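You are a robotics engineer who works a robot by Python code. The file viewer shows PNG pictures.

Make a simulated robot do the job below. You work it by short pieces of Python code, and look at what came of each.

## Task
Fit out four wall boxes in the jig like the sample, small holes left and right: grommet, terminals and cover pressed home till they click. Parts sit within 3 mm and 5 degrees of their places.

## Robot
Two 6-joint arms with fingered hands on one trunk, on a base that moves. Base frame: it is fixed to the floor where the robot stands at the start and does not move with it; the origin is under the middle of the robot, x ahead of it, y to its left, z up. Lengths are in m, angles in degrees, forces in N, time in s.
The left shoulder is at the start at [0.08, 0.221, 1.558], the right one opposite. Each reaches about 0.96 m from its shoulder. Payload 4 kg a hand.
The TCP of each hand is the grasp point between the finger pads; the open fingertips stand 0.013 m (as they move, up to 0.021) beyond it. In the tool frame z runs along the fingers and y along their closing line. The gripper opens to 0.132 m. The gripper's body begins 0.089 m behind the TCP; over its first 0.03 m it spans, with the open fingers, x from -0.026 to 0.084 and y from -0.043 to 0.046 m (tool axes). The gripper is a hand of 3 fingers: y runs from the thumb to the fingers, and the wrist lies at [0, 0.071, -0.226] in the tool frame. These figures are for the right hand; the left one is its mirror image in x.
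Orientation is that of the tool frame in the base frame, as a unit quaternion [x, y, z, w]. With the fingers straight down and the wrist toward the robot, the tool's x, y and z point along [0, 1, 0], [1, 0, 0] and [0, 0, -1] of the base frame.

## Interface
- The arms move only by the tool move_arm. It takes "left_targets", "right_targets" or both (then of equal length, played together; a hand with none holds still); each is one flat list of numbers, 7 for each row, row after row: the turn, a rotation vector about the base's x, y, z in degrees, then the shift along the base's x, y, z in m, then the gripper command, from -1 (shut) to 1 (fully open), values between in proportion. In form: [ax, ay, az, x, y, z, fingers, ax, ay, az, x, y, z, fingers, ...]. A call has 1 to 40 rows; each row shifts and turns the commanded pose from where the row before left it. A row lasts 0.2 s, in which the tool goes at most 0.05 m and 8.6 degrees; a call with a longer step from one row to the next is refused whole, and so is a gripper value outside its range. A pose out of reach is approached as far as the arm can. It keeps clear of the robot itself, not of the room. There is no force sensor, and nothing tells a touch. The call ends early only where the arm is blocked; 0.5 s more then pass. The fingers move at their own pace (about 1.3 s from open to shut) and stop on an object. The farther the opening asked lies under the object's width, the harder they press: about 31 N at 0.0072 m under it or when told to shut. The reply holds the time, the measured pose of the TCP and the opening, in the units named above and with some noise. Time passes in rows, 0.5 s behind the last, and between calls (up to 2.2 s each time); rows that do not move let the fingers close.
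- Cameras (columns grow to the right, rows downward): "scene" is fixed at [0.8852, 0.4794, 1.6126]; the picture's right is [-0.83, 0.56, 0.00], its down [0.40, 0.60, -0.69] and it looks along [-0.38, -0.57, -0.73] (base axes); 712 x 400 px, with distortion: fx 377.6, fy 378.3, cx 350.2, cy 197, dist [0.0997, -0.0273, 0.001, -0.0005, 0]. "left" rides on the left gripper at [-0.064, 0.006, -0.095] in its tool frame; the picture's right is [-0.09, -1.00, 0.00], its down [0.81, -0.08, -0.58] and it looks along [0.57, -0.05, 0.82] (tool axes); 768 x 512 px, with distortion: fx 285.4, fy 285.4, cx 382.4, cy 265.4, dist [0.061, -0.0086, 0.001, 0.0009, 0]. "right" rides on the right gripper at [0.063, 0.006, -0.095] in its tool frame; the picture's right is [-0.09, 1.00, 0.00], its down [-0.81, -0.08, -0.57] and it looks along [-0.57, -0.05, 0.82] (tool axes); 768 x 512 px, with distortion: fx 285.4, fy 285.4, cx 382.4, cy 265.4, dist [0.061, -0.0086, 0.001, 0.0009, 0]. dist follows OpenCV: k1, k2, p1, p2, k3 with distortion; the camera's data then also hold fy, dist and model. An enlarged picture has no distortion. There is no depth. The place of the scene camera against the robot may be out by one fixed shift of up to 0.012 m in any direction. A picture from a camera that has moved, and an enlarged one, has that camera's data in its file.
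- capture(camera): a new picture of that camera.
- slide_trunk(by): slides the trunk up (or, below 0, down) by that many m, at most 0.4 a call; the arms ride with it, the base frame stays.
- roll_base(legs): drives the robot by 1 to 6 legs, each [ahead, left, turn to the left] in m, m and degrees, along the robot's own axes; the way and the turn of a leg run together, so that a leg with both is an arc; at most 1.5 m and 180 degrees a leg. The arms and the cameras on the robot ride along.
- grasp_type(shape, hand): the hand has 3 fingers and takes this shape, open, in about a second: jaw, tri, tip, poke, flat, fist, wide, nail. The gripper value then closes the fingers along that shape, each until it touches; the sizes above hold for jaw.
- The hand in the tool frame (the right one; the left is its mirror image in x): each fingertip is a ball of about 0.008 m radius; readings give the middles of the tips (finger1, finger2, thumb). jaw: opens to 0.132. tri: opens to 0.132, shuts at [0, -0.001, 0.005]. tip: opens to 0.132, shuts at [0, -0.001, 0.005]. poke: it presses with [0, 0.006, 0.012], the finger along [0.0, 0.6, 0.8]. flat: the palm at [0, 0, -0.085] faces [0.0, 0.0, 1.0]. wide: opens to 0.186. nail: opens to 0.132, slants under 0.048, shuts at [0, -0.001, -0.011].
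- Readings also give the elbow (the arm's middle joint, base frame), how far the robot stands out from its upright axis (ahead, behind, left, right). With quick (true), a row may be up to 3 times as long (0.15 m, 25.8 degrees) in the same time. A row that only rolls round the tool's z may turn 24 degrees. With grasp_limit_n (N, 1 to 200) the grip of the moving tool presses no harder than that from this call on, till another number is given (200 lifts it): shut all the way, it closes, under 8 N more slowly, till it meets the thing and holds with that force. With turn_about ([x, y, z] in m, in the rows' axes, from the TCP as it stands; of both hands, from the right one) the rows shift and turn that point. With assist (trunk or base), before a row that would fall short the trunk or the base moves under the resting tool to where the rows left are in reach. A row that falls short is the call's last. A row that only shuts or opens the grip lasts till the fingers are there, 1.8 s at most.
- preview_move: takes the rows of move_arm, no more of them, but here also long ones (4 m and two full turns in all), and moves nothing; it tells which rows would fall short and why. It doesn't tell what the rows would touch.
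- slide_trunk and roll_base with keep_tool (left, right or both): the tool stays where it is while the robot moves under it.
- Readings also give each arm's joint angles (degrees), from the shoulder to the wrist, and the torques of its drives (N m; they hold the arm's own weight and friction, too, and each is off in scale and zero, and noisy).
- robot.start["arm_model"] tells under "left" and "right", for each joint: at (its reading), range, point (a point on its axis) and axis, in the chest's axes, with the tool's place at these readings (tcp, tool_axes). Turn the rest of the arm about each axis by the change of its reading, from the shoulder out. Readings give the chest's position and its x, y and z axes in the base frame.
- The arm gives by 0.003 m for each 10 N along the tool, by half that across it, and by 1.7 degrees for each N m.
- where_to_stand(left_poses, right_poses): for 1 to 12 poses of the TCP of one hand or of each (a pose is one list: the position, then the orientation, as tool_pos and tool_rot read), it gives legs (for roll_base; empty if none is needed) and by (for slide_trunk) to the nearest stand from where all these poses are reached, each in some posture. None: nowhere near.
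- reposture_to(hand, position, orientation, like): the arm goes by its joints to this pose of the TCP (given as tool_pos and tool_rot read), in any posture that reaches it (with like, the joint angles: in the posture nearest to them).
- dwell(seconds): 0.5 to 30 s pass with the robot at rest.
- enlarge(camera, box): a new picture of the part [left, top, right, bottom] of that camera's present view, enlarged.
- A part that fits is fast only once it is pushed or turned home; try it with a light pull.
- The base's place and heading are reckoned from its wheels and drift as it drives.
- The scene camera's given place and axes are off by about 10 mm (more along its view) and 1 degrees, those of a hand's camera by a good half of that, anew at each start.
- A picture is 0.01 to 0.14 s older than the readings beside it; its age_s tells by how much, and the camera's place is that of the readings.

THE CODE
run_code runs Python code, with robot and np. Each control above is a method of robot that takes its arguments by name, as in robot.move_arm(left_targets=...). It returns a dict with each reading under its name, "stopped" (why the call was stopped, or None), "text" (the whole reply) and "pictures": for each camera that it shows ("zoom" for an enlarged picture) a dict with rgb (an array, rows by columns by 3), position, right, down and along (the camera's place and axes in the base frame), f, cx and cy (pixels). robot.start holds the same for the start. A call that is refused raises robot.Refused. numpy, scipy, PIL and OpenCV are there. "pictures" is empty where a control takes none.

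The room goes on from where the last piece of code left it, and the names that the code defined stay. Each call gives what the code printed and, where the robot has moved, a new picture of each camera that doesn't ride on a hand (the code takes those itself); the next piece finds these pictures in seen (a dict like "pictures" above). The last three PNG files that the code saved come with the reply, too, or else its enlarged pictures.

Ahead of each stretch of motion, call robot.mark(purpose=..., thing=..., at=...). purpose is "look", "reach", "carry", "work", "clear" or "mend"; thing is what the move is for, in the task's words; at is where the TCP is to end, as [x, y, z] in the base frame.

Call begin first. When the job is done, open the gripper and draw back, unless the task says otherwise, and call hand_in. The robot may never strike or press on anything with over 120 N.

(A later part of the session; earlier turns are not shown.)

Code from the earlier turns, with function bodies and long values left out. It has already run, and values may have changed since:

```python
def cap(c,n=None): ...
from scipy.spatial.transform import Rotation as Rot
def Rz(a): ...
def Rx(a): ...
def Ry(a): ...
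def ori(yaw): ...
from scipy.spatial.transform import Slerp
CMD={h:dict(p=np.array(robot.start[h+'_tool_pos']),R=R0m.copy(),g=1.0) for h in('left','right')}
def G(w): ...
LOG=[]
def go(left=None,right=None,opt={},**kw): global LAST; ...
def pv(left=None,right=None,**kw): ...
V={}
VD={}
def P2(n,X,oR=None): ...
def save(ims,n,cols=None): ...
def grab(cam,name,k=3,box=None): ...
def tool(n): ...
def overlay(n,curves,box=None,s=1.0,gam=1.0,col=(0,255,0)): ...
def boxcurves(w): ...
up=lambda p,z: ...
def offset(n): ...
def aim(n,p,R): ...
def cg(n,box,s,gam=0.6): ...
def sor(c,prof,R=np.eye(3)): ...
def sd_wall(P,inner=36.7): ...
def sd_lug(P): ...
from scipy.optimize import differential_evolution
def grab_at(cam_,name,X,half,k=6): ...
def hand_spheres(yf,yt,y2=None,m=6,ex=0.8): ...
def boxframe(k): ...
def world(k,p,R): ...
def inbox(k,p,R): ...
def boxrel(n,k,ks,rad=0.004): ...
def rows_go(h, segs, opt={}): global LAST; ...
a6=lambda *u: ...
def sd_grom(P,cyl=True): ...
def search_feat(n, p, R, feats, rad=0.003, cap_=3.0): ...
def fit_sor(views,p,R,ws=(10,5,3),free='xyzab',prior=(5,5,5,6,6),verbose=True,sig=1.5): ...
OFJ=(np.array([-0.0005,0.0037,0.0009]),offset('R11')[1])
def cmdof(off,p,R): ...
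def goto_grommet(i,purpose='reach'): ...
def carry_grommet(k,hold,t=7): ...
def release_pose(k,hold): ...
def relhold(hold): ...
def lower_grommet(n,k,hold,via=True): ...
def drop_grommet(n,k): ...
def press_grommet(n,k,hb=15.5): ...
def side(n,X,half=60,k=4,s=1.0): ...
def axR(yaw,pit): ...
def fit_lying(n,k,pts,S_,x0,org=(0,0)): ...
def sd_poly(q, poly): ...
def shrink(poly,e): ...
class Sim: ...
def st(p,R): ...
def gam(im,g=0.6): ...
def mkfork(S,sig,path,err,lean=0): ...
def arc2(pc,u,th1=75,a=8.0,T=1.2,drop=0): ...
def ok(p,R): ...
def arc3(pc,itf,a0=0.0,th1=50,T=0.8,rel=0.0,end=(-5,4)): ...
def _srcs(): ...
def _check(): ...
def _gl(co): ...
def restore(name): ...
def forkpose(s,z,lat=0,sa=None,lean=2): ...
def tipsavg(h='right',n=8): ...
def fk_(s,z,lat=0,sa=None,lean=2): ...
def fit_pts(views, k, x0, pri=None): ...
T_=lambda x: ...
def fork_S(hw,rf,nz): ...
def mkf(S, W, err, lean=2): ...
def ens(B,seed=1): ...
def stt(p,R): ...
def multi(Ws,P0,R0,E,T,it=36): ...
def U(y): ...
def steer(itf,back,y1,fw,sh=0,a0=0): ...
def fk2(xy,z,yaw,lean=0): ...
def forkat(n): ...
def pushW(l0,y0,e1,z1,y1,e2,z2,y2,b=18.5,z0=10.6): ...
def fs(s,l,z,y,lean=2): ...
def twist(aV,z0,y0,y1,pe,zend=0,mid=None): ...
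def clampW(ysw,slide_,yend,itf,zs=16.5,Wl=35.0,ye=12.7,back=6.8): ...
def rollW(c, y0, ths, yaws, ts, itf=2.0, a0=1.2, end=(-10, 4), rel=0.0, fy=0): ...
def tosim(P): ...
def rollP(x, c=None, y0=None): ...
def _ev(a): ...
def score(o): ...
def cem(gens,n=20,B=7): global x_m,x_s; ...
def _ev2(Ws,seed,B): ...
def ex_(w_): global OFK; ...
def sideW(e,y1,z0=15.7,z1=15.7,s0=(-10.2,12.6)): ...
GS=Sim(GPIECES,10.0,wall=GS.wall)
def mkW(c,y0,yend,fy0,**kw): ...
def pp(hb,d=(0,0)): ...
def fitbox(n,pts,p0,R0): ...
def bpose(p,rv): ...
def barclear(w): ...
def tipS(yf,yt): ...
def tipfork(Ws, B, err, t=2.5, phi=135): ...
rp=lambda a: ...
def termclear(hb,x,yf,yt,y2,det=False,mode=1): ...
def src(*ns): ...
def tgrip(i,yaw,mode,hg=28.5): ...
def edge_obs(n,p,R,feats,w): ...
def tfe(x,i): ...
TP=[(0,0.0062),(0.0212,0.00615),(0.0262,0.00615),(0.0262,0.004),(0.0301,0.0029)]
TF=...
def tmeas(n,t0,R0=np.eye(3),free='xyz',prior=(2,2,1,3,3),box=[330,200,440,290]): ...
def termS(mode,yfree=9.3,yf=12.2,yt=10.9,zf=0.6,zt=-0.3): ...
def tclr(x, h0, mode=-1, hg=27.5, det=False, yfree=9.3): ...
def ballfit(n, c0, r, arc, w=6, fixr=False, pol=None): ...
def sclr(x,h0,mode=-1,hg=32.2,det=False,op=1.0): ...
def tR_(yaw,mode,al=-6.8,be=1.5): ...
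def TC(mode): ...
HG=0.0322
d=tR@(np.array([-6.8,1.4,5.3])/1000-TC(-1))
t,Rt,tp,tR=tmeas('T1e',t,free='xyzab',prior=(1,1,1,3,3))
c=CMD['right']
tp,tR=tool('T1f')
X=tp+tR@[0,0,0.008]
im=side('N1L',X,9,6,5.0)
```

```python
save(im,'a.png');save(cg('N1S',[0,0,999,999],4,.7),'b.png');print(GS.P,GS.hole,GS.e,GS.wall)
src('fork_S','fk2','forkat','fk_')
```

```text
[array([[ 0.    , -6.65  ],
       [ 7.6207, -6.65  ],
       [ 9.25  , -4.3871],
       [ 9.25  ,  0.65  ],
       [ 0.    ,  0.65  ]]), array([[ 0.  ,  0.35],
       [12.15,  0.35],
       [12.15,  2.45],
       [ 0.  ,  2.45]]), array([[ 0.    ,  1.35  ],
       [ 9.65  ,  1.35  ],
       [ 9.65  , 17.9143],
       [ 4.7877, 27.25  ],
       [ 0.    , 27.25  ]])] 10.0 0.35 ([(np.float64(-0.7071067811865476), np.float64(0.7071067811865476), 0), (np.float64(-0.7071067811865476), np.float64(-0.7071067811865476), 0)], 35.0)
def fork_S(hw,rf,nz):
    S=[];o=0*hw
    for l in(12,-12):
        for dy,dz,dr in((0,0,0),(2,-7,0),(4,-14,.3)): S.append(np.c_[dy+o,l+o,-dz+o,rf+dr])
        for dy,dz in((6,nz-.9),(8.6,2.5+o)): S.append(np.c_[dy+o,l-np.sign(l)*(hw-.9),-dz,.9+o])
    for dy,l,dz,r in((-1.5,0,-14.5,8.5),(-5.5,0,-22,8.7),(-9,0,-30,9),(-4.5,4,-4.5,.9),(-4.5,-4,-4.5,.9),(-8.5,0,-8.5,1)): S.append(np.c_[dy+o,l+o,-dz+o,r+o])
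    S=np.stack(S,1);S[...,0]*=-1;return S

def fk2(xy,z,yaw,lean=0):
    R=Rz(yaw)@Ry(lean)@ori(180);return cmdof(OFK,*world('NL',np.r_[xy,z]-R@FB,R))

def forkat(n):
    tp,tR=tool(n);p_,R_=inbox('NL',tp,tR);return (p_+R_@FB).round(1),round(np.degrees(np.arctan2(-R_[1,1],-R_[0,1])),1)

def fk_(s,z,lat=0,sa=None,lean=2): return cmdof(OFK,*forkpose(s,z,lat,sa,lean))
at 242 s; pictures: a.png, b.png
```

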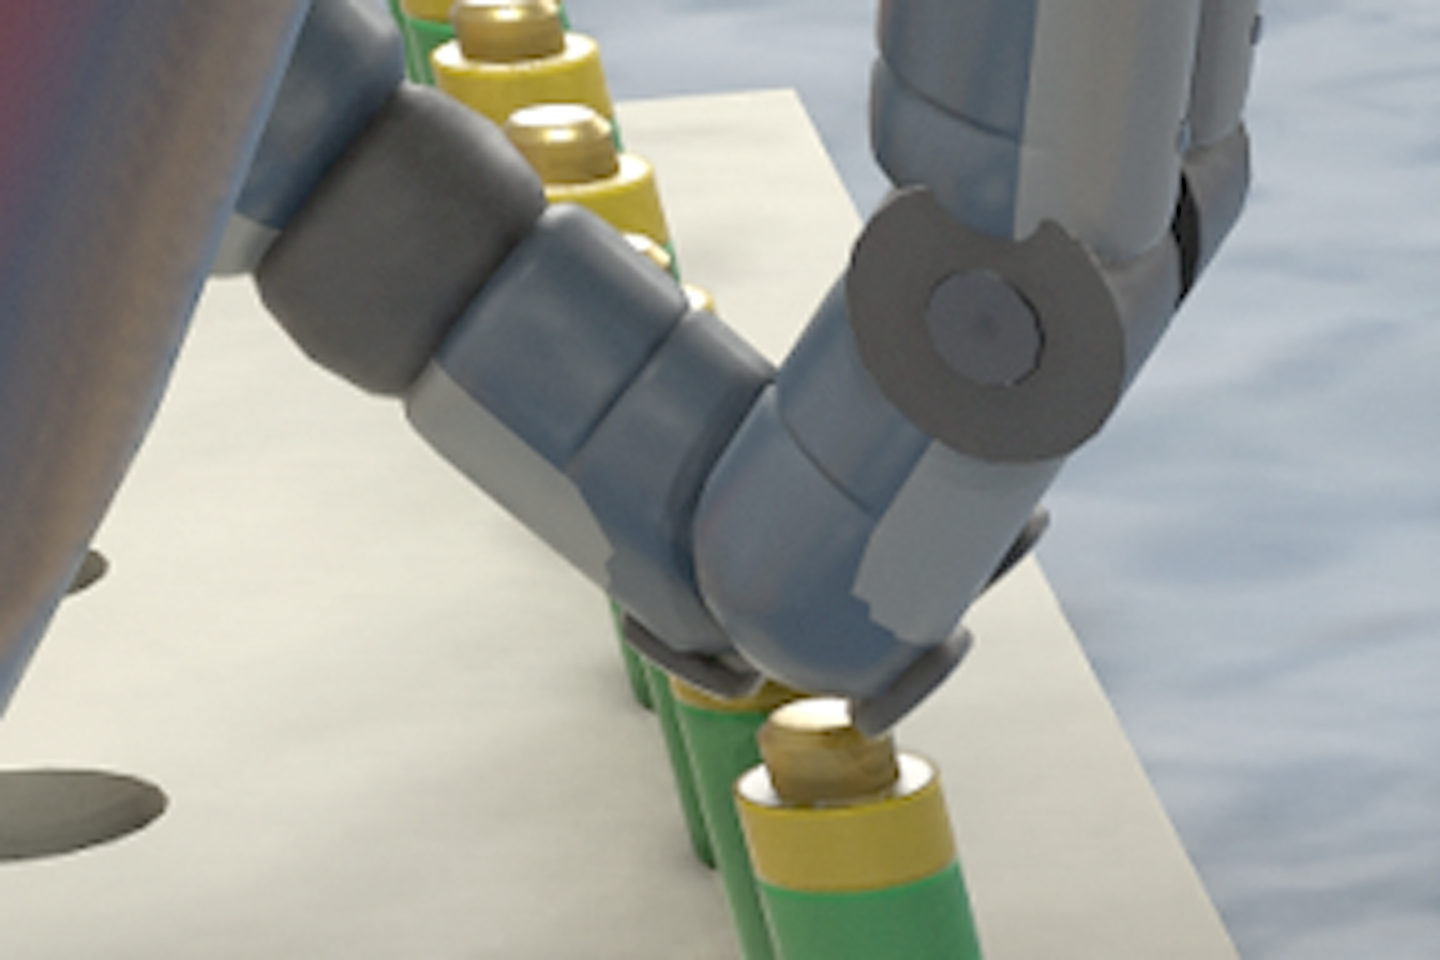

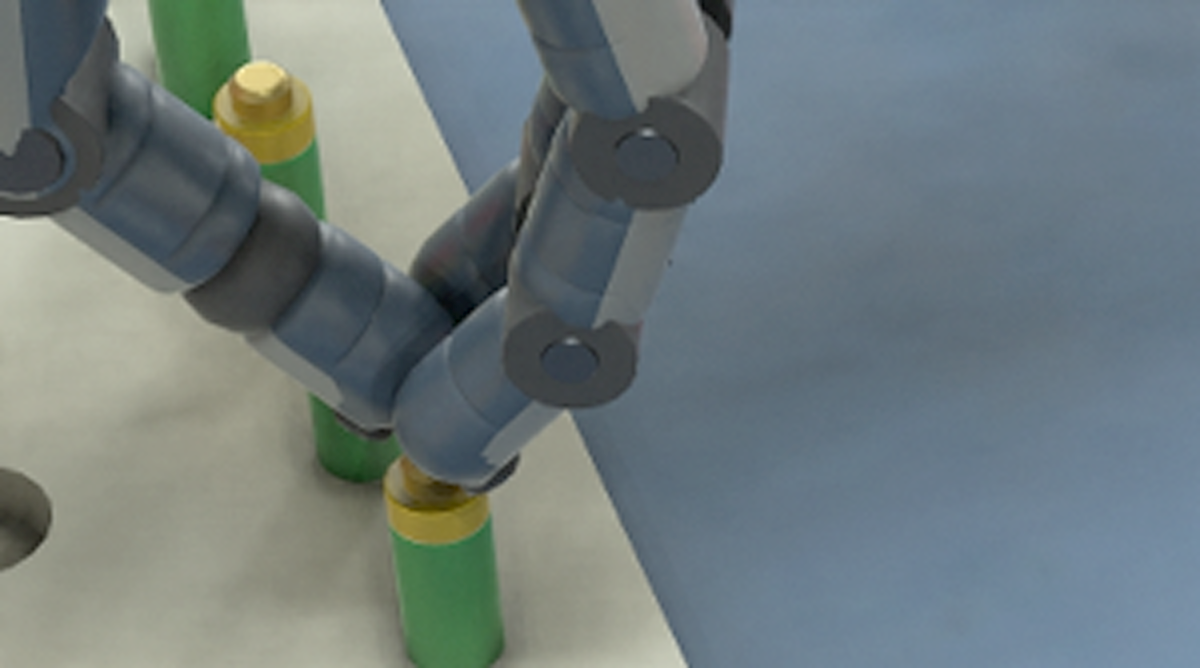

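```python
for l in LOG:
    if l['clock']>95 and l.get('right_shape') in('tip','jaw') and l['right_opening']<0.032: print(l['clock'],l['right_opening'],(np.array(l['right_fingertips'])*1000).round(1).tolist())
```

```text
95.6 0.0115 [[11.8, 12.9, 5.2], [-11.7, 13.2, 5.6], [-0.1, -12.8, 2.9]]
99.5 0.0038 [[11.8, 10.4, 5.5], [-12.4, 10.5, 4.3], [0.6, -9.6, 3.6]]
102.6 0.0281 [[11.6, 22.1, 5.8], [-12.1, 21.9, 5.5], [-0.3, -22.9, 3.9]]
104.3 0.0123 [[11.8, 14.0, 4.3], [-12.8, 15.7, 4.3], [0.1, -11.6, 2.6]]
105.4 0.0113 [[11.8, 14.0, 4.3], [-12.4, 14.2, 4.9], [-0.2, -11.0, 3.3]]
108.6 0.0113 [[11.8, 14.0, 4.3], [-12.4, 14.2, 4.9], [-0.2, -11.0, 3.3]]
110.1 0.0113 [[11.8, 14.0, 4.3], [-11.8, 13.9, 3.9], [-0.2, -11.0, 3.3]]
110.9 0.0113 [[11.8, 14.0, 4.3], [-11.8, 13.9, 3.9], [-0.2, -11.0, 3.3]]
112.9 0.0214 [[11.7, 17.6, 4.4], [-11.8, 17.9, 3.7], [0.1, -15.7, 3.5]]
115.5 0.0 [[12.2, 6.1, 4.0], [-11.7, 5.1, 3.4], [-0.1, -5.1, 3.1]]
117.8 0.0136 [[12.7, 15.1, 5.1], [-12.2, 14.9, 4.1], [-0.1, -15.9, 3.7]]
121.8 0.0273 [[12.2, 22.1, 4.8], [-12.2, 21.8, 5.0], [0.0, -22.3, 4.3]]
123.4 0.0107 [[11.6, 14.3, 5.8], [-12.5, 11.6, 4.3], [-0.1, -12.6, 3.9]]
124.5 0.0108 [[11.6, 14.3, 5.8], [-12.5, 11.6, 4.3], [-0.1, -12.6, 3.9]]
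129.4 0.0119 [[12.6, 13.9, 5.6], [-11.7, 12.0, 3.0], [0.1, -13.6, 3.7]]
130.8 0.0118 [[12.6, 13.9, 5.6], [-11.7, 12.0, 3.0], [0.1, -13.6, 3.7]]
132.6 0.0214 [[11.8, 17.5, 4.5], [-12.8, 17.3, 4.0], [-0.1, -16.6, 2.9]]
134.5 0.0155 [[12.6, 15.2, 4.6], [-12.3, 15.4, 5.0], [0.2, -16.4, 4.6]]
203.3 0.0 [[11.8, 5.0, 4.0], [-12.3, 4.0, 4.2], [0.3, -0.4, 1.0]]
205.8 0.0 [[11.0, -1.2, 0.7], [-11.9, -1.2, 1.1], [0.6, 7.5, -5.4]]
207.4 0.0027 [[12.4, -3.2, -1.9], [-12.1, -2.9, -1.1], [0.2, 7.1, -5.7]]
213.0 0.0293 [[12.3, 23.1, 5.7], [-12.0, 22.0, 5.1], [0.0, -24.1, 3.6]]
214.2 0.0293 [[12.3, 23.1, 5.7], [-12.1, 22.8, 5.2], [0.0, -24.1, 3.6]]
215.7 0.0099 [[12.0, 16.0, 5.0], [-12.6, 15.1, 5.1], [0.3, -12.6, 4.3]]
216.8 0.0098 [[12.0, 16.0, 5.0], [-12.6, 15.1, 5.1], [0.1, -13.4, 5.0]]
221.5 0.0105 [[12.3, 14.4, 4.5], [-11.6, 15.0, 5.0], [0.6, -13.1, 4.6]]
222.7 0.0095 [[12.1, 16.7, 5.5], [-12.4, 14.7, 5.7], [-0.1, -13.3, 5.7]]
224.6 0.0209 [[12.8, 20.4, 5.0], [-11.4, 20.1, 6.7], [0.3, -17.8, 3.8]]
227.8 0.0001 [[12.4, 3.1, 3.3], [-12.4, 2.0, 3.7], [0.1, 1.1, -0.5]]
229.6 0.0253 [[11.8, 19.5, 5.2], [-12.1, 19.8, 5.4], [0.4, -20.6, 4.2]]
232.5 0.0196 [[11.6, 18.0, 4.6], [-11.8, 17.7, 6.2], [0.0, -19.2, 4.5]]
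233.5 0.0137 [[12.3, 13.1, 5.2], [-11.7, 13.0, 4.2], [0.3, -13.8, 3.0]]
234.6 0.0019 [[12.3, 5.4, 4.4], [-12.1, 11.1, 6.6], [0.3, -9.1, 3.7]]
235.9 0.0007 [[11.9, 6.1, 3.5], [-11.9, 7.0, 5.9], [-0.1, -7.2, 3.4]]
237.1 0.0118 [[12.1, 14.4, 5.4], [-12.0, 15.0, 6.3], [0.4, -16.2, 4.2]]
238.1 0.0028 [[12.3, 6.7, 4.7], [-12.0, 9.5, 6.1], [0.1, -11.3, 3.8]]
239.5 0.0 [[11.8, 5.8, 6.6], [-12.1, 4.1, 6.7], [0.3, -5.6, 4.4]]
at 242 s; pictures: none, as the robot has not moved
```

```python
def mkT(mode,op,yfree):
    S,lb,F,T=termS(mode,yfree,12.2,10.9,0.8,-0.3);S2=termS(mode,12.2+op,12.2+op,10.9+op,0.5,-0.1)[0];return np.vstack([S,S2]),np.r_[lb,lb],F,T
def lclr(x,zt,M,hg=27.3,L=7,det=False):
    # x: yaw, al, be, lean toward the middle, lean along the wall; zt: pin tip over the visible floor
    S,lb,F,T=M;R=ori(x[0])@Rx(x[1])@Ry(x[2]);c=T+(F-T)*13.4/26.1;hF,hT=(R@(F-c))[2],(R@(T-c))[2];hc=hg-max(hF,hT)
    Rt=Rx(x[3])@Ry(x[4]);P=np.array([0,25,zt])+(np.array([0,0,hc+L])+(S[:,:3]-c)@R.T)@Rt.T;dw=sd_wall(P)-S[:,3]-1.4;dg=sd_grom(P,False)-S[:,3];dl=sd_lug(P)-S[:,3]
    Q_=np.array([0,25,zt])+np.outer([L+2,L+8,L+14,L+20,L+25],Rt[:,2]);dt_=(sd_grom(Q_,False)-6).min()
    if det: return round(hc,1),round(dt_,1),{str(l):[round(float(d[lb==l].min()),1) for d in(dw,dg,dl)] for l in('f0','f1','g0','g1','t0','t1','gn','fn','tn') if min(d[lb==l].min() for d in(dw,dg,dl))<0.8}
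    return min(dw.min(),dg.min(),dl.min(),dt_,(11-abs(hF-hT)))
import time
t_=time.time()
for mode,yr in((-1,(150,250)),(1,(180,270))):
    M=mkT(mode,1.5,9.0)
    for zt in(4,1,-1):
        for lm in(8,15,25):
            r=differential_evolution(lambda x:-lclr(x,zt,M),[yr,(-30,30),(-45,45),(-3,lm),(-lm,lm)],seed=1,popsize=14,maxiter=60,polish=False,tol=1e-3)
            print(mode,zt,lm,round(-r.fun,1),r.x.round(0),lclr(r.x,zt,M,det=True))
print(time.time()-t_)
```

```text
-1 4 8 0.0 [203. -11.  11.   8.  -1.] (np.float64(27.3), np.float64(6.9), {'g1': [0.1, 26.7, 3.4], 't1': [0.0, 29.5, 12.6], 'fn': [27.4, 0.0, 26.6]})
-1 4 15 0.1 [205. -13.  16.  12.  -1.] (np.float64(27.3), np.float64(5.9), {'g1': [0.1, 25.0, 0.1], 't1': [0.1, 28.6, 12.0], 'fn': [26.1, 0.1, 27.6]})
-1 4 25 -0.1 [199.  -8.   5.   3.  -1.] (np.float64(27.3), np.float64(8.2), {'g0': [0.8, 16.7, 8.2], 'g1': [-0.0, 28.7, 7.4], 't0': [0.7, 13.3, 12.8], 't1': [-0.1, 30.2, 13.0], 'fn': [25.9, -0.1, 25.8]})
-1 1 8 -1.8 [200. -10.  10.   6.  -2.] (np.float64(27.3), np.float64(7.2), {'g0': [-1.0, 14.1, 6.3], 'g1': [-1.8, 26.5, 5.5], 't0': [-0.4, 11.0, 13.0], 't1': [-1.8, 28.0, 13.0], 'fn': [26.0, -1.8, 27.2]})
-1 1 15 -2.2 [233.   7.  10.  15.  12.] (np.float64(23.8), np.float64(4.4), {'f0': [8.8, -2.1, 16.5], 'f1': [-2.1, 4.1, 17.7], 'g0': [12.2, -1.8, 8.4], 't0': [-1.4, 14.5, 13.0], 't1': [-2.2, 29.5, 13.1], 'fn': [15.7, -0.4, 32.7]})
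-1 1 25 -0.7 [224. -13.  16.  23.   5.] (np.float64(27.3), np.float64(1.2), {'f0': [5.7, -0.1, 16.2], 'g0': [7.6, -0.7, 0.9], 'g1': [5.6, 13.1, -0.7], 't1': [-0.7, 26.1, 10.4], 'gn': [21.6, -0.6, 29.1], 'fn': [21.4, -0.7, 29.9]})
-1 -1 8 -2.8 [195.  -5.  -0.  -3.  -1.] (np.float64(27.3), np.float64(7.6), {'f0': [4.8, -1.6, -2.0], 'f1': [3.5, 15.0, -2.8], 'g0': [-2.1, 18.1, 13.5], 'g1': [-2.8, 29.1, 12.7], 't0': [-1.3, 12.8, 14.6], 't1': [-2.8, 28.1, 13.8], 'fn': [24.2, -2.8, 28.6]})
-1 -1 15 -3.1 [235.   6.  13.  15.  10.] (np.float64(23.6), np.float64(4.0), {'f0': [8.8, -3.1, 17.8], 'f1': [-3.0, 2.9, 19.3], 'g0': [10.6, -2.9, 9.5], 't0': [-2.2, 13.3, 14.6], 't1': [-3.1, 27.7, 14.6], 'gn': [18.3, 0.5, 38.1], 'fn': [15.5, -0.2, 33.2]})
-1 -1 25 -1.6 [224. -14.  17.  23.   5.] (np.float64(27.3), np.float64(0.3), {'f0': [5.6, -1.0, 17.8], 'g0': [7.0, -1.6, 1.1], 'g1': [4.5, 11.8, -1.5], 't1': [-1.5, 24.7, 10.3], 'gn': [21.4, -1.5, 30.9], 'fn': [21.7, -1.5, 31.6]})
1 4 8 -4.1 [204. -19. -29.   8.  -4.] (np.float64(27.3), np.float64(6.9), {'f0': [6.8, 5.2, 0.2], 'f1': [6.0, 16.9, -0.6], 'g0': [-4.1, 27.9, 12.0], 't0': [-3.7, 19.0, 14.1], 't1': [-3.9, 28.3, 12.8], 'gn': [-4.1, 32.9, 27.4], 'tn': [-4.0, 24.3, 39.4]})
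1 4 15 -0.1 [204. -11. -16.  15.  -1.] (np.float64(26.9), np.float64(5.0), {'f0': [7.4, -0.1, 0.8], 'f1': [6.3, 14.2, -0.0], 'g0': [-0.1, 22.9, 5.4], 't0': [-0.1, 16.1, 12.0], 't1': [-0.0, 27.9, 11.1], 'gn': [0.3, 27.0, 25.3], 'tn': [-0.1, 21.2, 35.2]})
1 4 25 0.9 [209. -18. -27.  18.  -7.] (np.float64(27.3), np.float64(3.8), {})
1 1 8 -4.1 [204. -19. -29.   8.  -7.] (np.float64(27.3), np.float64(6.5), {'f0': [4.4, 4.5, -2.3], 'f1': [3.6, 15.2, -3.2], 'g0': [-4.1, 26.7, 8.7], 't0': [-3.7, 17.4, 14.6], 't1': [-4.0, 25.9, 12.5], 'gn': [-4.1, 31.9, 28.3], 'tn': [-4.1, 23.1, 41.5]})
1 1 15 -0.4 [207. -14. -19.  15.  -4.] (np.float64(27.3), np.float64(3.9), {'f0': [6.0, -0.4, 0.5], 'f1': [4.7, 12.9, -0.4], 'g0': [0.6, 22.1, 2.1], 'g1': [-0.2, 27.5, 1.3], 't0': [-0.4, 14.6, 13.0], 't1': [-0.2, 25.3, 11.6], 'tn': [-0.4, 20.0, 38.2]})
1 1 25 -3.1 [239.   9.  28.  24.  25.] (np.float64(27.3), np.float64(3.5), {'f0': [10.5, -3.1, 19.1], 'f1': [-3.1, 3.2, 21.1], 'g0': [10.5, -0.3, 8.1], 't0': [-2.4, 15.6, 16.5], 't1': [-3.1, 29.8, 16.8], 'fn': [17.7, 0.1, 33.7]})
1 -1 8 -4.1 [205. -18. -28.   8.  -7.] (np.float64(27.3), np.float64(6.0), {'f0': [3.9, 3.6, -1.9], 'f1': [2.9, 14.0, -3.9], 'g0': [-4.1, 25.9, 6.9], 'g1': [0.5, 30.0, 6.1], 't0': [-3.9, 16.6, 15.6], 't1': [-4.1, 25.1, 13.3], 'gn': [-3.9, 30.8, 29.1], 'tn': [-4.1, 22.5, 42.7]})
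1 -1 15 -1.3 [211. -16. -22.  14.  -5.] (np.float64(27.3), np.float64(3.9), {'f0': [7.1, -1.3, 2.8], 'g0': [-0.5, 21.4, -0.3], 'g1': [-1.3, 25.9, -1.1], 't0': [-1.3, 14.3, 14.7], 't1': [-1.3, 24.6, 13.0], 'tn': [-1.3, 20.1, 40.8]})
1 -1 25 -1.4 [211. -16. -22.  14.  -5.] (np.float64(27.3), np.float64(3.9), {'f0': [7.2, -1.3, 2.9], 'g0': [-0.5, 21.4, -0.4], 'g1': [-1.3, 25.9, -1.2], 't0': [-1.3, 14.3, 14.6], 't1': [-1.4, 24.5, 12.9], 'tn': [-1.3, 20.1, 40.8]})
91.72445702552795
at 242 s; pictures: none, as the robot has not moved
```

```python
def tR_(yaw,mode,al=-7.0,be=4.0): return ori(yaw)@Rx(al)@Ry(-be*mode)
def TC(mode): return np.array([6.2*mode,0.5,4.7])/1000
HG=0.0272
# relative to the last good measurement (T1d): the terminal's foot in that view's frame
tp,tR=tool('T1d');t1=tp+tR@(np.array([-6.8,1.4,5.3])/1000)-[0,0,0.0322]
Rg=tR_(145,-1);p,R=aim('T1d',t1+[0,0,HG]-Rg@TC(-1),Rg);c=CMD['right'];print((p-c['p'])*1000)
robot.mark(purpose='mend',thing='terminal',at=p.tolist())
rows_go('right',[(c['p']+(p-c['p'])*[1,1,0.0],R,G(0.016),2),(p+[0,0,0.0005],R,None,3)],opt={'grasp_limit_n':200})
t,Rt,tp,tR=tmeas('T1g',t1);e=tR.T@(t+[0,0,HG]-tp)*1000;print('head in tool',e.round(1),offset('T1g')[0]*1000)
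im=side('T1gL',t+[0,0,0.025],14,4,2.6)
save([overlay('T1g',sor(t,TP,Rt),box=np.array([0,0,999,999]),s=1.6,gam=.7),im],'a.png')
```

```text
[ -0.036    0.2726 -16.8303]
right t 243.9 pos [ 0.5138 -0.2688  0.8937] err mm [-1.   3.9  0.4] rot err [-0.12  0.16  0.15] open 0.016 q [1.4, 4.4, 0.0, 82.1, -23.3, -61.6, -141.4] chest z 1.5579
   tips [[0.0119, 0.0159, 0.0048], [-0.0113, 0.016, 0.0046], [0.0003, -0.0167, 0.0034]] tq [0.14, 10.66, -0.08, 7.75, -0.41, 0.22, 0.06]
fit [ 0.5174 -0.2637  0.8621] tilt [0. 0.] [('T1g', [(0, 0.1, 0.2), (1, -0.0, 0.1), (2, 0.1, 0.3), (3, -0.1, 0.3)])]
head in tool [-6.4  0.5  4.2] [-0.0748  3.3955  0.4831]
at 244 s; pictures: scene, a.png
```

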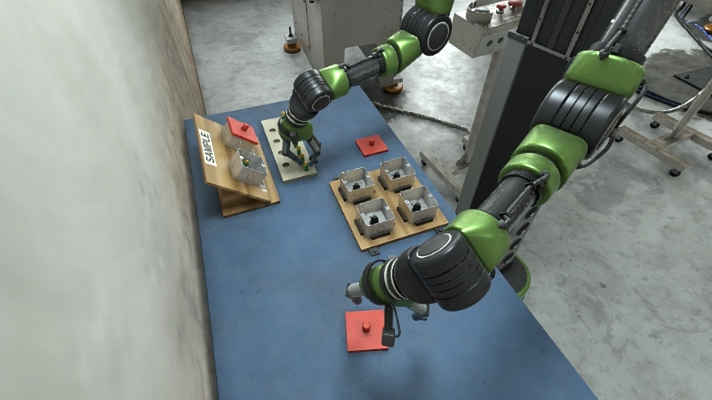

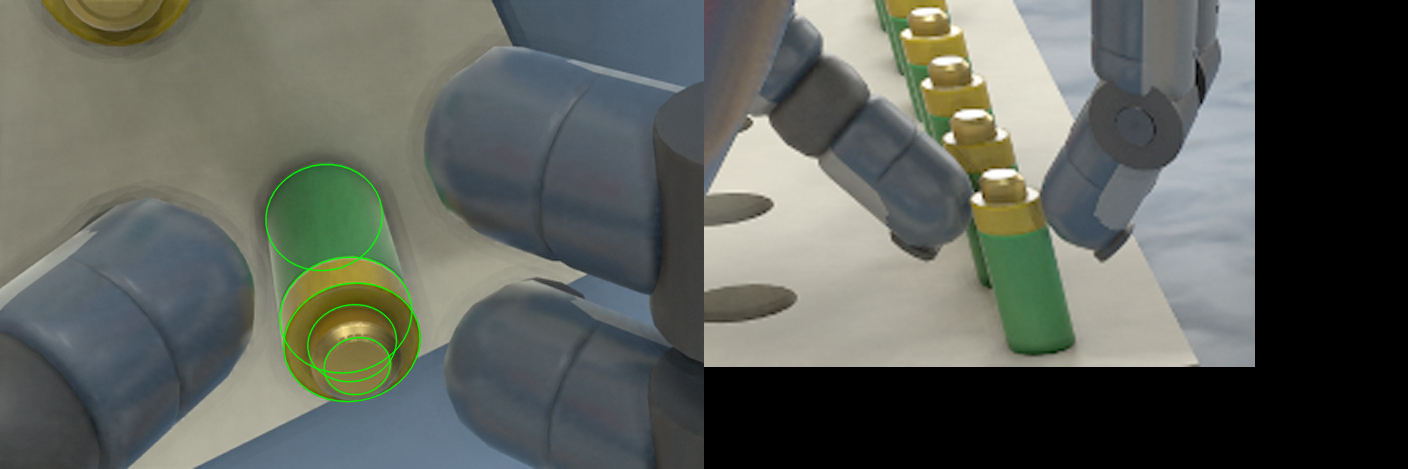

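```python
rows_go('right',[(None,None,G(0.005),1),(None,None,None,1)],opt={'grasp_limit_n':2.5})
t,Rt,tp,tR=tmeas('T1h',t,free='xyzab',prior=(1,1,1,3,3));print('head in tool',(tR.T@(t+Rt@[0,0,HG]-tp)*1000).round(1))
c=CMD['right'];robot.mark(purpose='carry',thing='terminal',at=(c['p']+[0,0,0.018]).tolist())
rows_go('right',[(c['p']+[0,0,0.008],None,None,2),(c['p']+[0,0,0.018],None,None,2)])
cap('right');grab('right','T1i',3,[330,200,440,290])
im=side('T1iL',t+[0,0,0.028],18,6,2.6)
save([cg('T1h',[80,20,380,290],1.6,.7),cg('T1i',[80,20,380,290],1.6,.7)],'a.png');save(im,'b.png')
```

```text
right t 244.6 pos [ 0.5137 -0.2688  0.8934] err mm [-1.1  3.9  0.1] rot err [-0.12  0.16  0.15] open 0.0092 q [1.4, 4.4, 0.0, 82.1, -23.3, -61.5, -141.4] chest z 1.5579
   tips [[0.0127, 0.0109, 0.0033], [-0.0117, 0.0118, 0.0047], [-0.0005, -0.0129, 0.0044]] tq [0.44, 10.6, 0.49, 7.78, -0.29, 0.24, 0.03]
fit [ 0.5175 -0.2636  0.8622] tilt [-0.   0.4] [('T1h', [(0, 0.0, 0.7), (1, -0.1, 0.5), (2, -0.0, 0.8), (3, 0.1, 0.7)])]
head in tool [-6.8  0.6  3.7]
right t 245.9 pos [ 0.5133 -0.2675  0.9121] err mm [-1.5  5.2  0.8] rot err [-0.16 -0.    0.25] open 0.0093 q [1.3, 3.8, 0.0, 85.8, -22.7, -64.4, -142.7] chest z 1.5579
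   tips [[0.0127, 0.0109, 0.0033], [-0.0117, 0.0118, 0.0047], [-0.0005, -0.0129, 0.0044]] tq [0.49, 9.96, 0.13, 7.62, -0.2, 0.13, -0.02]
at 246 s; pictures: scene, a.png, b.png
```

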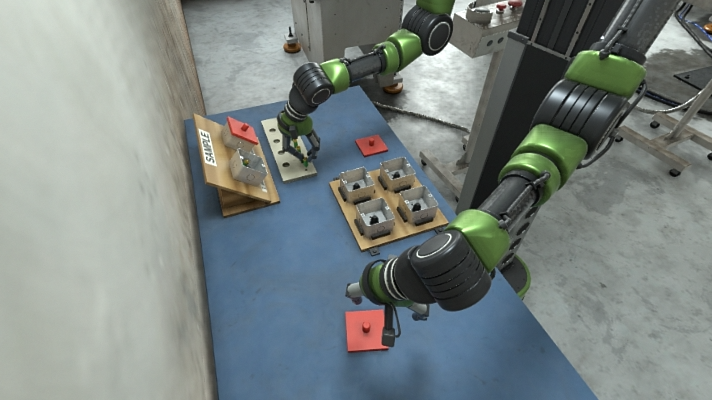

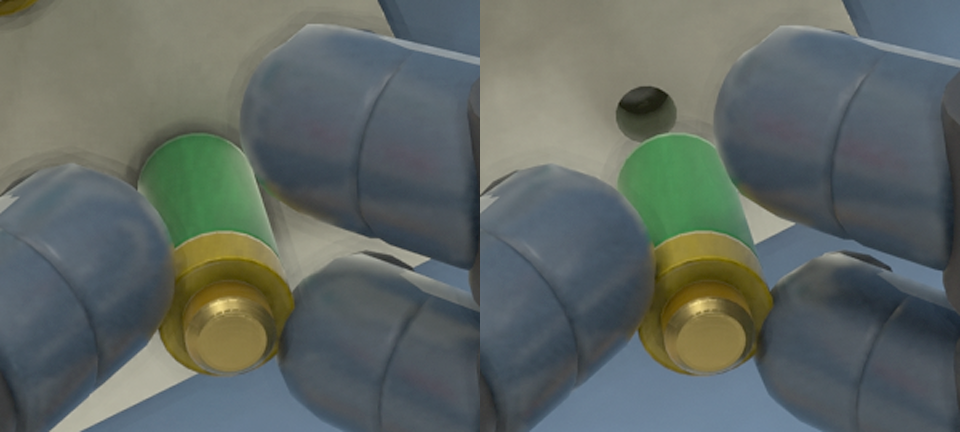

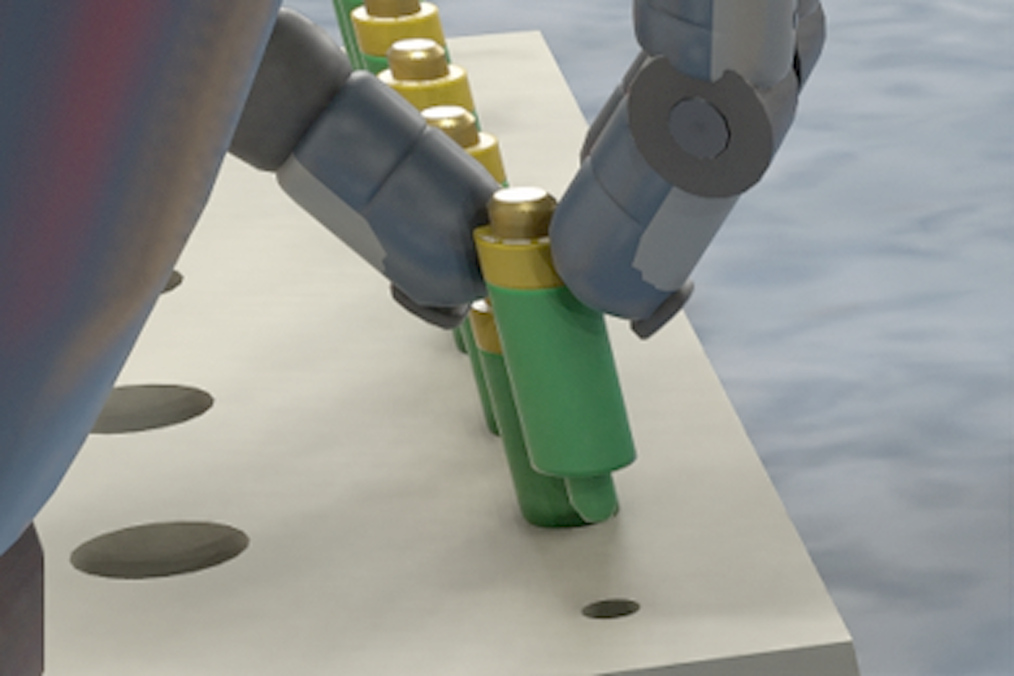

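```python
tp0,tR0=tool('T1h');hold=(tR0.T@(t-tp0),tR0.T@Rt);tp,tR=tool('T1i')
t2,Rt2=fit_sor({'T1i':[TF[0][:5]+([0,-1,0],)]+TF[1:]},tp+tR@hold[0],tR@hold[1],ws=(4,3,2),prior=(1,1,1,3,3));print('head in tool',(tR.T@(t2+Rt2@[0,0,HG]-tp)*1000).round(1))
hold=(tR.T@(t2-tp),tR.T@Rt2)
n='T1iL';side(n,t2+[0,0,0.008],12,10)
SF=[('arc',0,0.00615,-70,70),('arc',0.0212,0.00615,-70,70),('arc',0.0262,0.00615,-70,70),('line',0.002,0.02,0.00605,1),('line',0.002,0.018,0.00605,-1)]
tL,_=search_feat(n,t2,Rt2,SF,0.006,8);du=P2(n,tL)-P2(n,t2);V[n]['cx']+=du[0];V[n]['cy']+=du[1];print(du)
t3,Rt3=fit_sor({n:SF},t2,Rt2,ws=(16,10,6),prior=(1,1,1,3,3))
PIN=[(0,0.0025),(-0.0045,0.0025),(-0.007,0.0012)]
u=P2(n,t3).astype(int);bx=np.array([u[0]-40,u[1]-40,u[0]+40,u[1]+30])
save([np.ascontiguousarray(overlay(n,sor(t3,TP[:1]+PIN,Rt3),box=bx,s=11,gam=.6)[::-1,::-1]),np.ascontiguousarray(cg(n,bx,11,.6)[::-1,::-1])],'a.png')
```

```text
fit [ 0.5171 -0.2636  0.8801] tilt [0.1 1.6] [('T1i', [(0, -0.1, 0.5), (1, 0.1, 0.1), (2, -0.1, 0.7), (3, -0.3, 0.7)])]
head in tool [-6.7  0.6  3.5]
[-1. -0.]
fit [ 0.5178 -0.2614  0.8797] tilt [-2.  -3.3] [('T1iL', [(0, -0.5, 1.2), (1, 0.2, 1.3), (2, 0.7, 1.6), (3, -0.6, 1.1), (4, -0.3, 0.5)])]
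at 246 s; pictures: a.png
```

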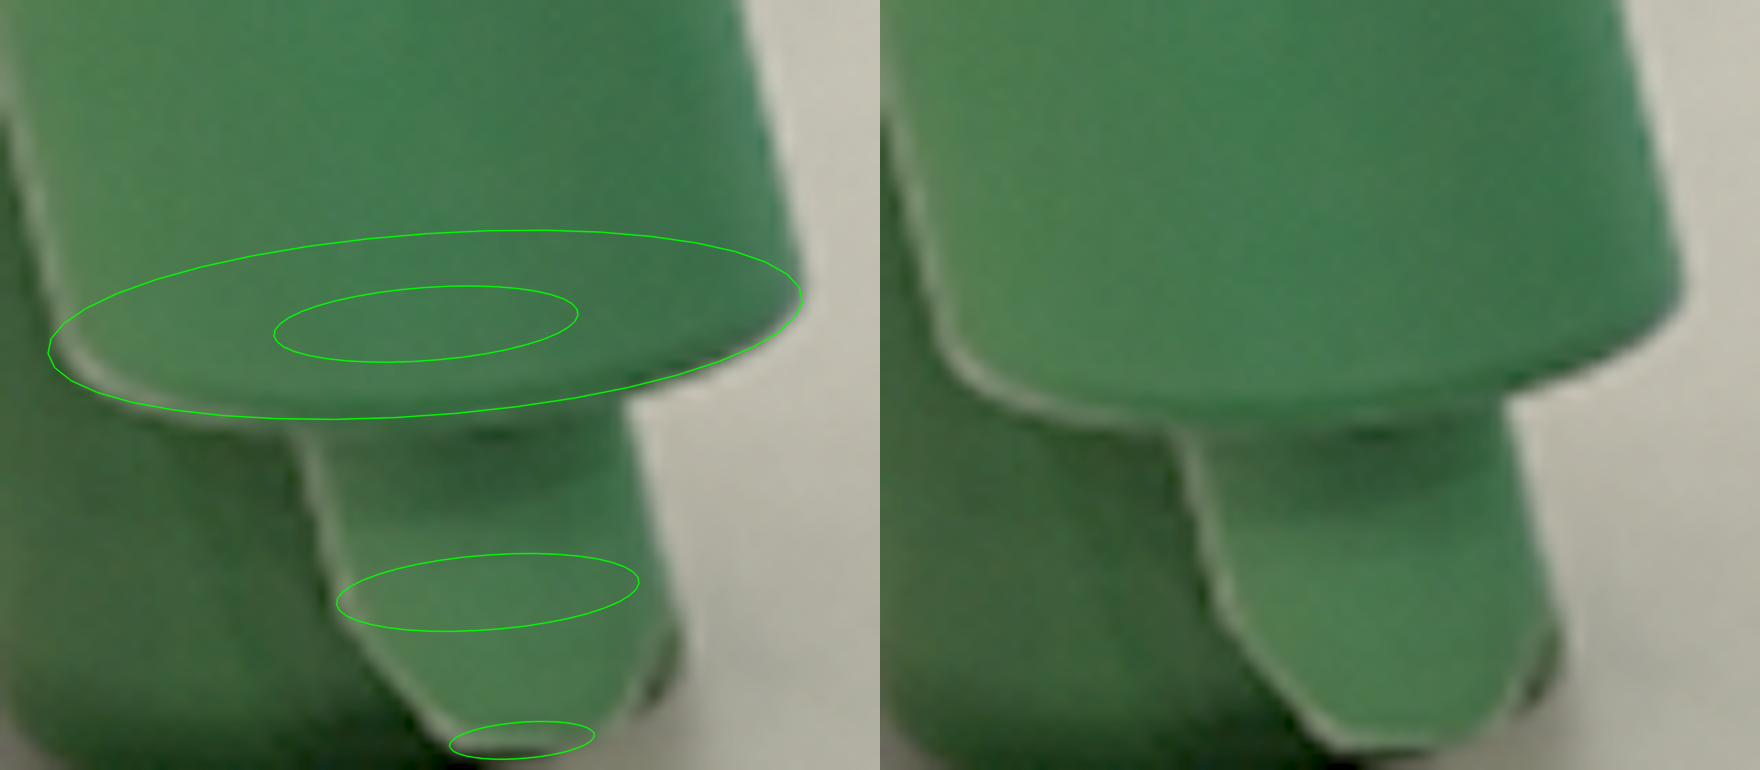

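```python
hold=(tR0.T@(t-tp0),tR0.T@Rt);LP=6.9
def handS(tips):
    f,g_,th=np.array(tips,float);S,lb=hand_spheres(f[1],-th[1],g_[1],m=10,ex=0.7);lb=np.array(lb)
    for c_,v,z_ in(('f',f,5),('g',g_,5),('t',th,4)): S[np.char.startswith(lb,c_),2]+=v[2]-z_
    return S,lb
def hpose(x,zt,hold,mode):
    # x: yaw, lean toward the middle, lean along the wall -> tool pose in the box frame (mm)
    a=hold[1][:,2];y=np.array([0,1.,0]);y=y-a*(a@y);y/=np.linalg.norm(y);B=np.c_[y,np.cross(a,y),a]
    R=Rx(-mode*x[1])@Ry(x[2])@Rz(x[0])@B.T;tip=hold[0]*1000-a*LP;return np.array([0,-25*mode,zt])-R@tip,R
def hclr(x,zt,hold,mode,SL,det=False):
    S,lb=SL;p,R=hpose(x,zt,hold,mode);P=p+S[:,:3]@R.T;dw=sd_wall(P)-S[:,3]-1.4;dg=sd_grom(P,False)-S[:,3];dl=sd_lug(P)-S[:,3]
    if det: return {str(l):[round(float(d[lb==l].min()),1) for d in(dw,dg,dl)] for l in('f0','f1','g0','g1','t0','t1','gn','fn','tn') if min(d[lb==l].min() for d in(dw,dg,dl))<1.0}
    return min(dw.min(),dg.min(),dl.min())
def hbest(zt,hold,mode,SL,lm=4):
    r=differential_evolution(lambda x:-hclr(x,zt,hold,mode,SL),[(180-mode*0,180-mode*30)[::-mode],(-lm,lm),(-lm,lm)],seed=0,popsize=10,maxiter=40,polish=False,tol=1e-3);return r.x,-r.fun
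SL=handS([[12.1,10.6,4.2],[-12,12,4.9],[0,-12.6,4.1]])
for zt in(8,6,4,3,2,1,0):
    x_,v=hbest(zt,hold,-1,SL);print(zt,round(v,1),x_.round(1),hclr(x_,zt,hold,-1,SL,True))
TS=Sim([[(0,-6.9),(1.2,-6.9),(2.55,-4.6),(2.55,1),(0,1)],[(0,0),(6,0),(6,26.2),(0,26.2)]],2.75,wall=([(0,-1,0)],10.4))
rng=np.random.default_rng(0);B=40
for drop in(0,1.5,3,4.5,6):
    res=[]
    for kick in(10,25,50):
        tl=rng.normal(0,1.2,(B,2))+[2,0];R0=Rot.from_rotvec(np.radians(np.c_[tl,0*tl[:,0]])).as_matrix();tip=np.c_[rng.normal(0,0.4,(B,2)),np.full(B,1.2+drop)];p0=tip+R0[:,:,2]*6.9
        v=np.c_[np.full(B,kick)*rng.uniform(0.5,1,B),rng.normal(0,kick/4,B),np.zeros(B)];w=np.c_[-v[:,1],v[:,0],0*v[:,0]]/25*rng.uniform(0,1,(B,1))
        p1,R1=TS.run(p0,R0,rng.uniform(0.25,0.6,B),np.full(B,.5),T=0.4,dt=0.002,v=v,w=w,it=20);res.append(round(float(np.mean((p1[:,2]<2)&(R1[:,2,2]>0.98))),2))
    print('drop',drop,res)
```

```text
8 2.4 [200.8   4.   -1.4] {}
6 1.1 [199.5   2.8  -1.7] {}
4 -0.1 [196.9   0.8  -2. ] {'g0': [0.7, 17.7, 10.5], 'g1': [-0.1, 29.8, 9.7], 't0': [0.7, 13.4, 12.8], 't1': [-0.1, 29.7, 12.7], 'fn': [27.4, -0.1, 27.3]}
3 -0.6 [196.2   0.   -2.3] {'g0': [0.2, 17.8, 11.3], 'g1': [-0.6, 29.8, 10.5], 't0': [0.2, 13.1, 13.2], 't1': [-0.6, 29.2, 13.0], 'fn': [27.1, -0.6, 27.6]}
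2 -1.1 [196.4  -0.   -2.5] {'g0': [-0.3, 17.4, 11.1], 'g1': [-1.1, 29.3, 10.3], 't0': [-0.1, 12.6, 13.5], 't1': [-1.1, 28.6, 13.0], 'fn': [27.0, -1.1, 28.2]}
1 -1.6 [196.7  -0.   -2.6] {'f0': [8.3, 0.2, 1.6], 'f1': [7.0, 17.9, 0.8], 'g0': [-0.4, 16.9, 10.9], 'g1': [-1.6, 28.6, 10.1], 't0': [-0.4, 12.2, 13.7], 't1': [-1.6, 28.1, 13.2], 'fn': [27.1, -1.6, 28.9]}
0 -2.1 [197.   -0.1  -2.7] {'f0': [8.2, -0.8, 1.4], 'f1': [6.7, 17.1, 0.6], 'g0': [-0.5, 16.4, 10.8], 'g1': [-2.1, 28.1, 10.0], 't0': [-0.6, 11.9, 14.1], 't1': [-2.1, 27.7, 13.3], 'fn': [27.1, -2.1, 29.7]}
drop 0 [1.0, 1.0, 1.0]
drop 1.5 [1.0, 1.0, 1.0]
drop 3 [1.0, 1.0, 1.0]
drop 4.5 [1.0, 1.0, 0.95]
drop 6 [1.0, 1.0, 0.88]
at 246 s; pictures: none, as the robot has not moved
```

```python
k='FR';mode=-1;xb,v=hbest(5,hold,mode,SL,2.5);print(xb,v,hclr(xb,5,hold,mode,SL,True))
p,R=cmdof(OFJ,*world(k,*hpose(xb,20,hold,mode)));c=CMD['right']
W=[(up(c['p']+0.05*(p-c['p']),0.945),None,None,0.025),(up(c['p']+0.45*(p-c['p']),0.968),None,None),(up(p+0.05*(c['p']-p),0.966),R,None),(p+[0,0,0.02],None,None,0.02),(p,None,None,0.012)]
W[1]=(W[1][0],Slerp([0,1],Rot.from_matrix([c['R'],R]))(0.5).as_matrix(),None)
robot.mark(purpose='carry',thing='terminal',at=p.tolist());pv(None,W);go(None,W)
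cap('right');grab('right','T1j',3,[200,90,600,400]);tp,tR=tool('T1j')
save(overlay('T1j',sor(tp+tR@hold[0],TP,tR@hold[1])+boxcurves(boxframe(k)),box=np.array([100,0,1500,1100]),s=1.0,gam=.6),'a.png')
```

```text
[198.2189   1.8326  -1.7987] 0.5229524135099664 {'g1': [0.5, 29.6, 8.5], 't1': [0.5, 30.1, 12.6], 'fn': [27.9, 0.5, 27.2]}
13 rows every row is in reach
right fingertips at the last pose, as now bent (base frame): [[0.444, -0.102, 0.917], [0.442, -0.078, 0.915], [0.466, -0.088, 0.915]]
right t 249.1 pos [ 0.4538 -0.0898  0.9204] err mm [-1.7  4.2  2.2] rot err [-0.1   0.   -0.23] open 0.0093 q [-23.1, -5.0, 0.0, 96.5, -14.8, -59.2, -157.9] chest z 1.5579
at 249 s; pictures: scene, a.png
```

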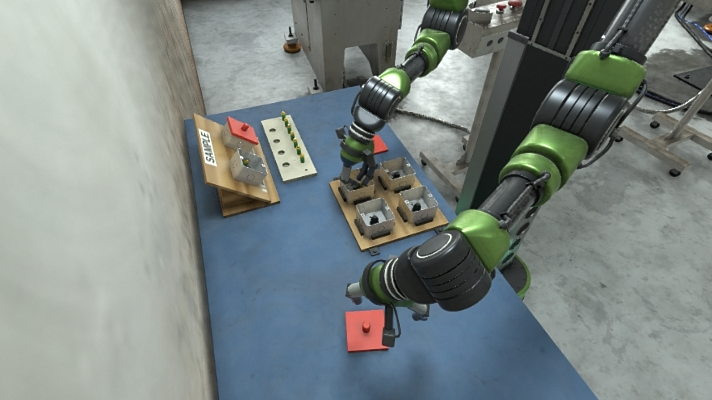

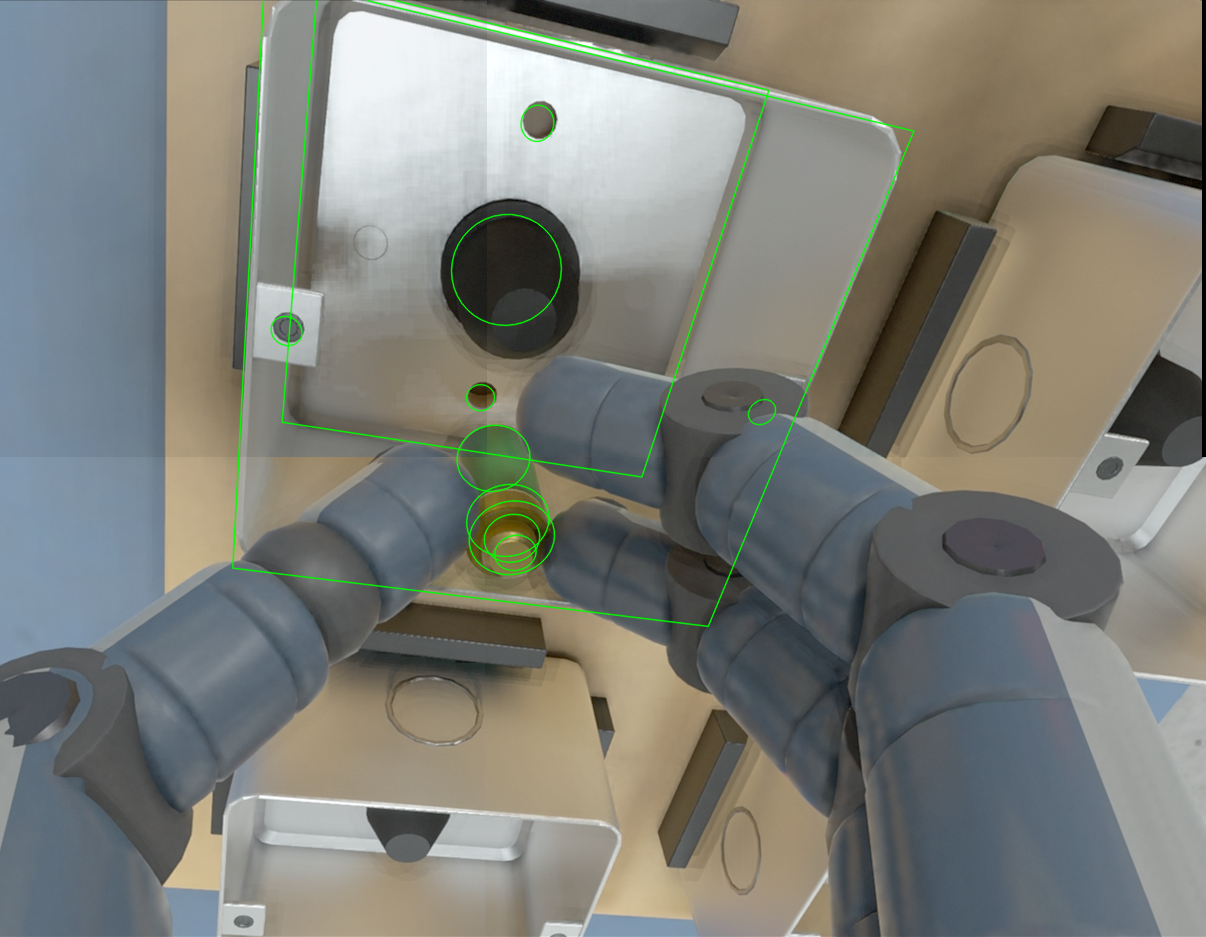

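```python
def tcheck(n,k,hold,mode,ks='lrf',refit=True):
    boxrel(n,k,ks);tp,tR=tool(n);t_,R_=tp+tR@hold[0],tR@hold[1]
    t2,R2=fit_sor({n:[TF[0][:5]+([-.5,.7,-.5],)]+TF[1:]},t_,R_,ws=(4,3,2),prior=(.5,.5,.5,2,2));h2=(tR.T@(t2-tp),tR.T@R2)
    print('pin tip in box: old hold',inbox(k,t_-R_[:,2]*LP/1000,R_)[0].round(2),'refit',inbox(k,t2-R2[:,2]*LP/1000,R2)[0].round(2),'lean',np.degrees(inbox(k,t2,R2)[1][:2,2]).round(1),'head',(tR.T@(t2+R2@[0,0,HG]-tp)*1000).round(1))
    return h2
n='T1j';boxrel(n,k,'lrf');tp,tR=tool(n)
grab('right','T1jz',6,[330,200,440,290]);VD['T1jz']=VD[n].copy()
for k_ in('position','right','down','along'): V['T1jz'][k_]=V[n][k_]
V['T1jz'].pop('_R',None)
t_,R_=tp+tR@hold[0],tR@hold[1]
print(inbox(k,t_-R_[:,2]*LP/1000,R_)[0].round(2),np.degrees(inbox(k,t_,R_)[1][:2,2]).round(1))
save([overlay('T1jz',sor(t_,TP[:3],R_)+boxcurves(boxframe(k))[1:3],box=np.array([80,0,380,300]),s=3,gam=.5),cg('T1jz',[80,0,380,300],3,.5)],'a.png')
```

```text
T1j pose corr (base) mm [ 0.2  0.5 -0.2] deg [ 0.   -0.06 -0.03] cost 0.1
offset [-0.7  3.9  1. ]
[-0.21 25.19 20.11] [-1.7 -1.9]
at 249 s; pictures: a.png
```

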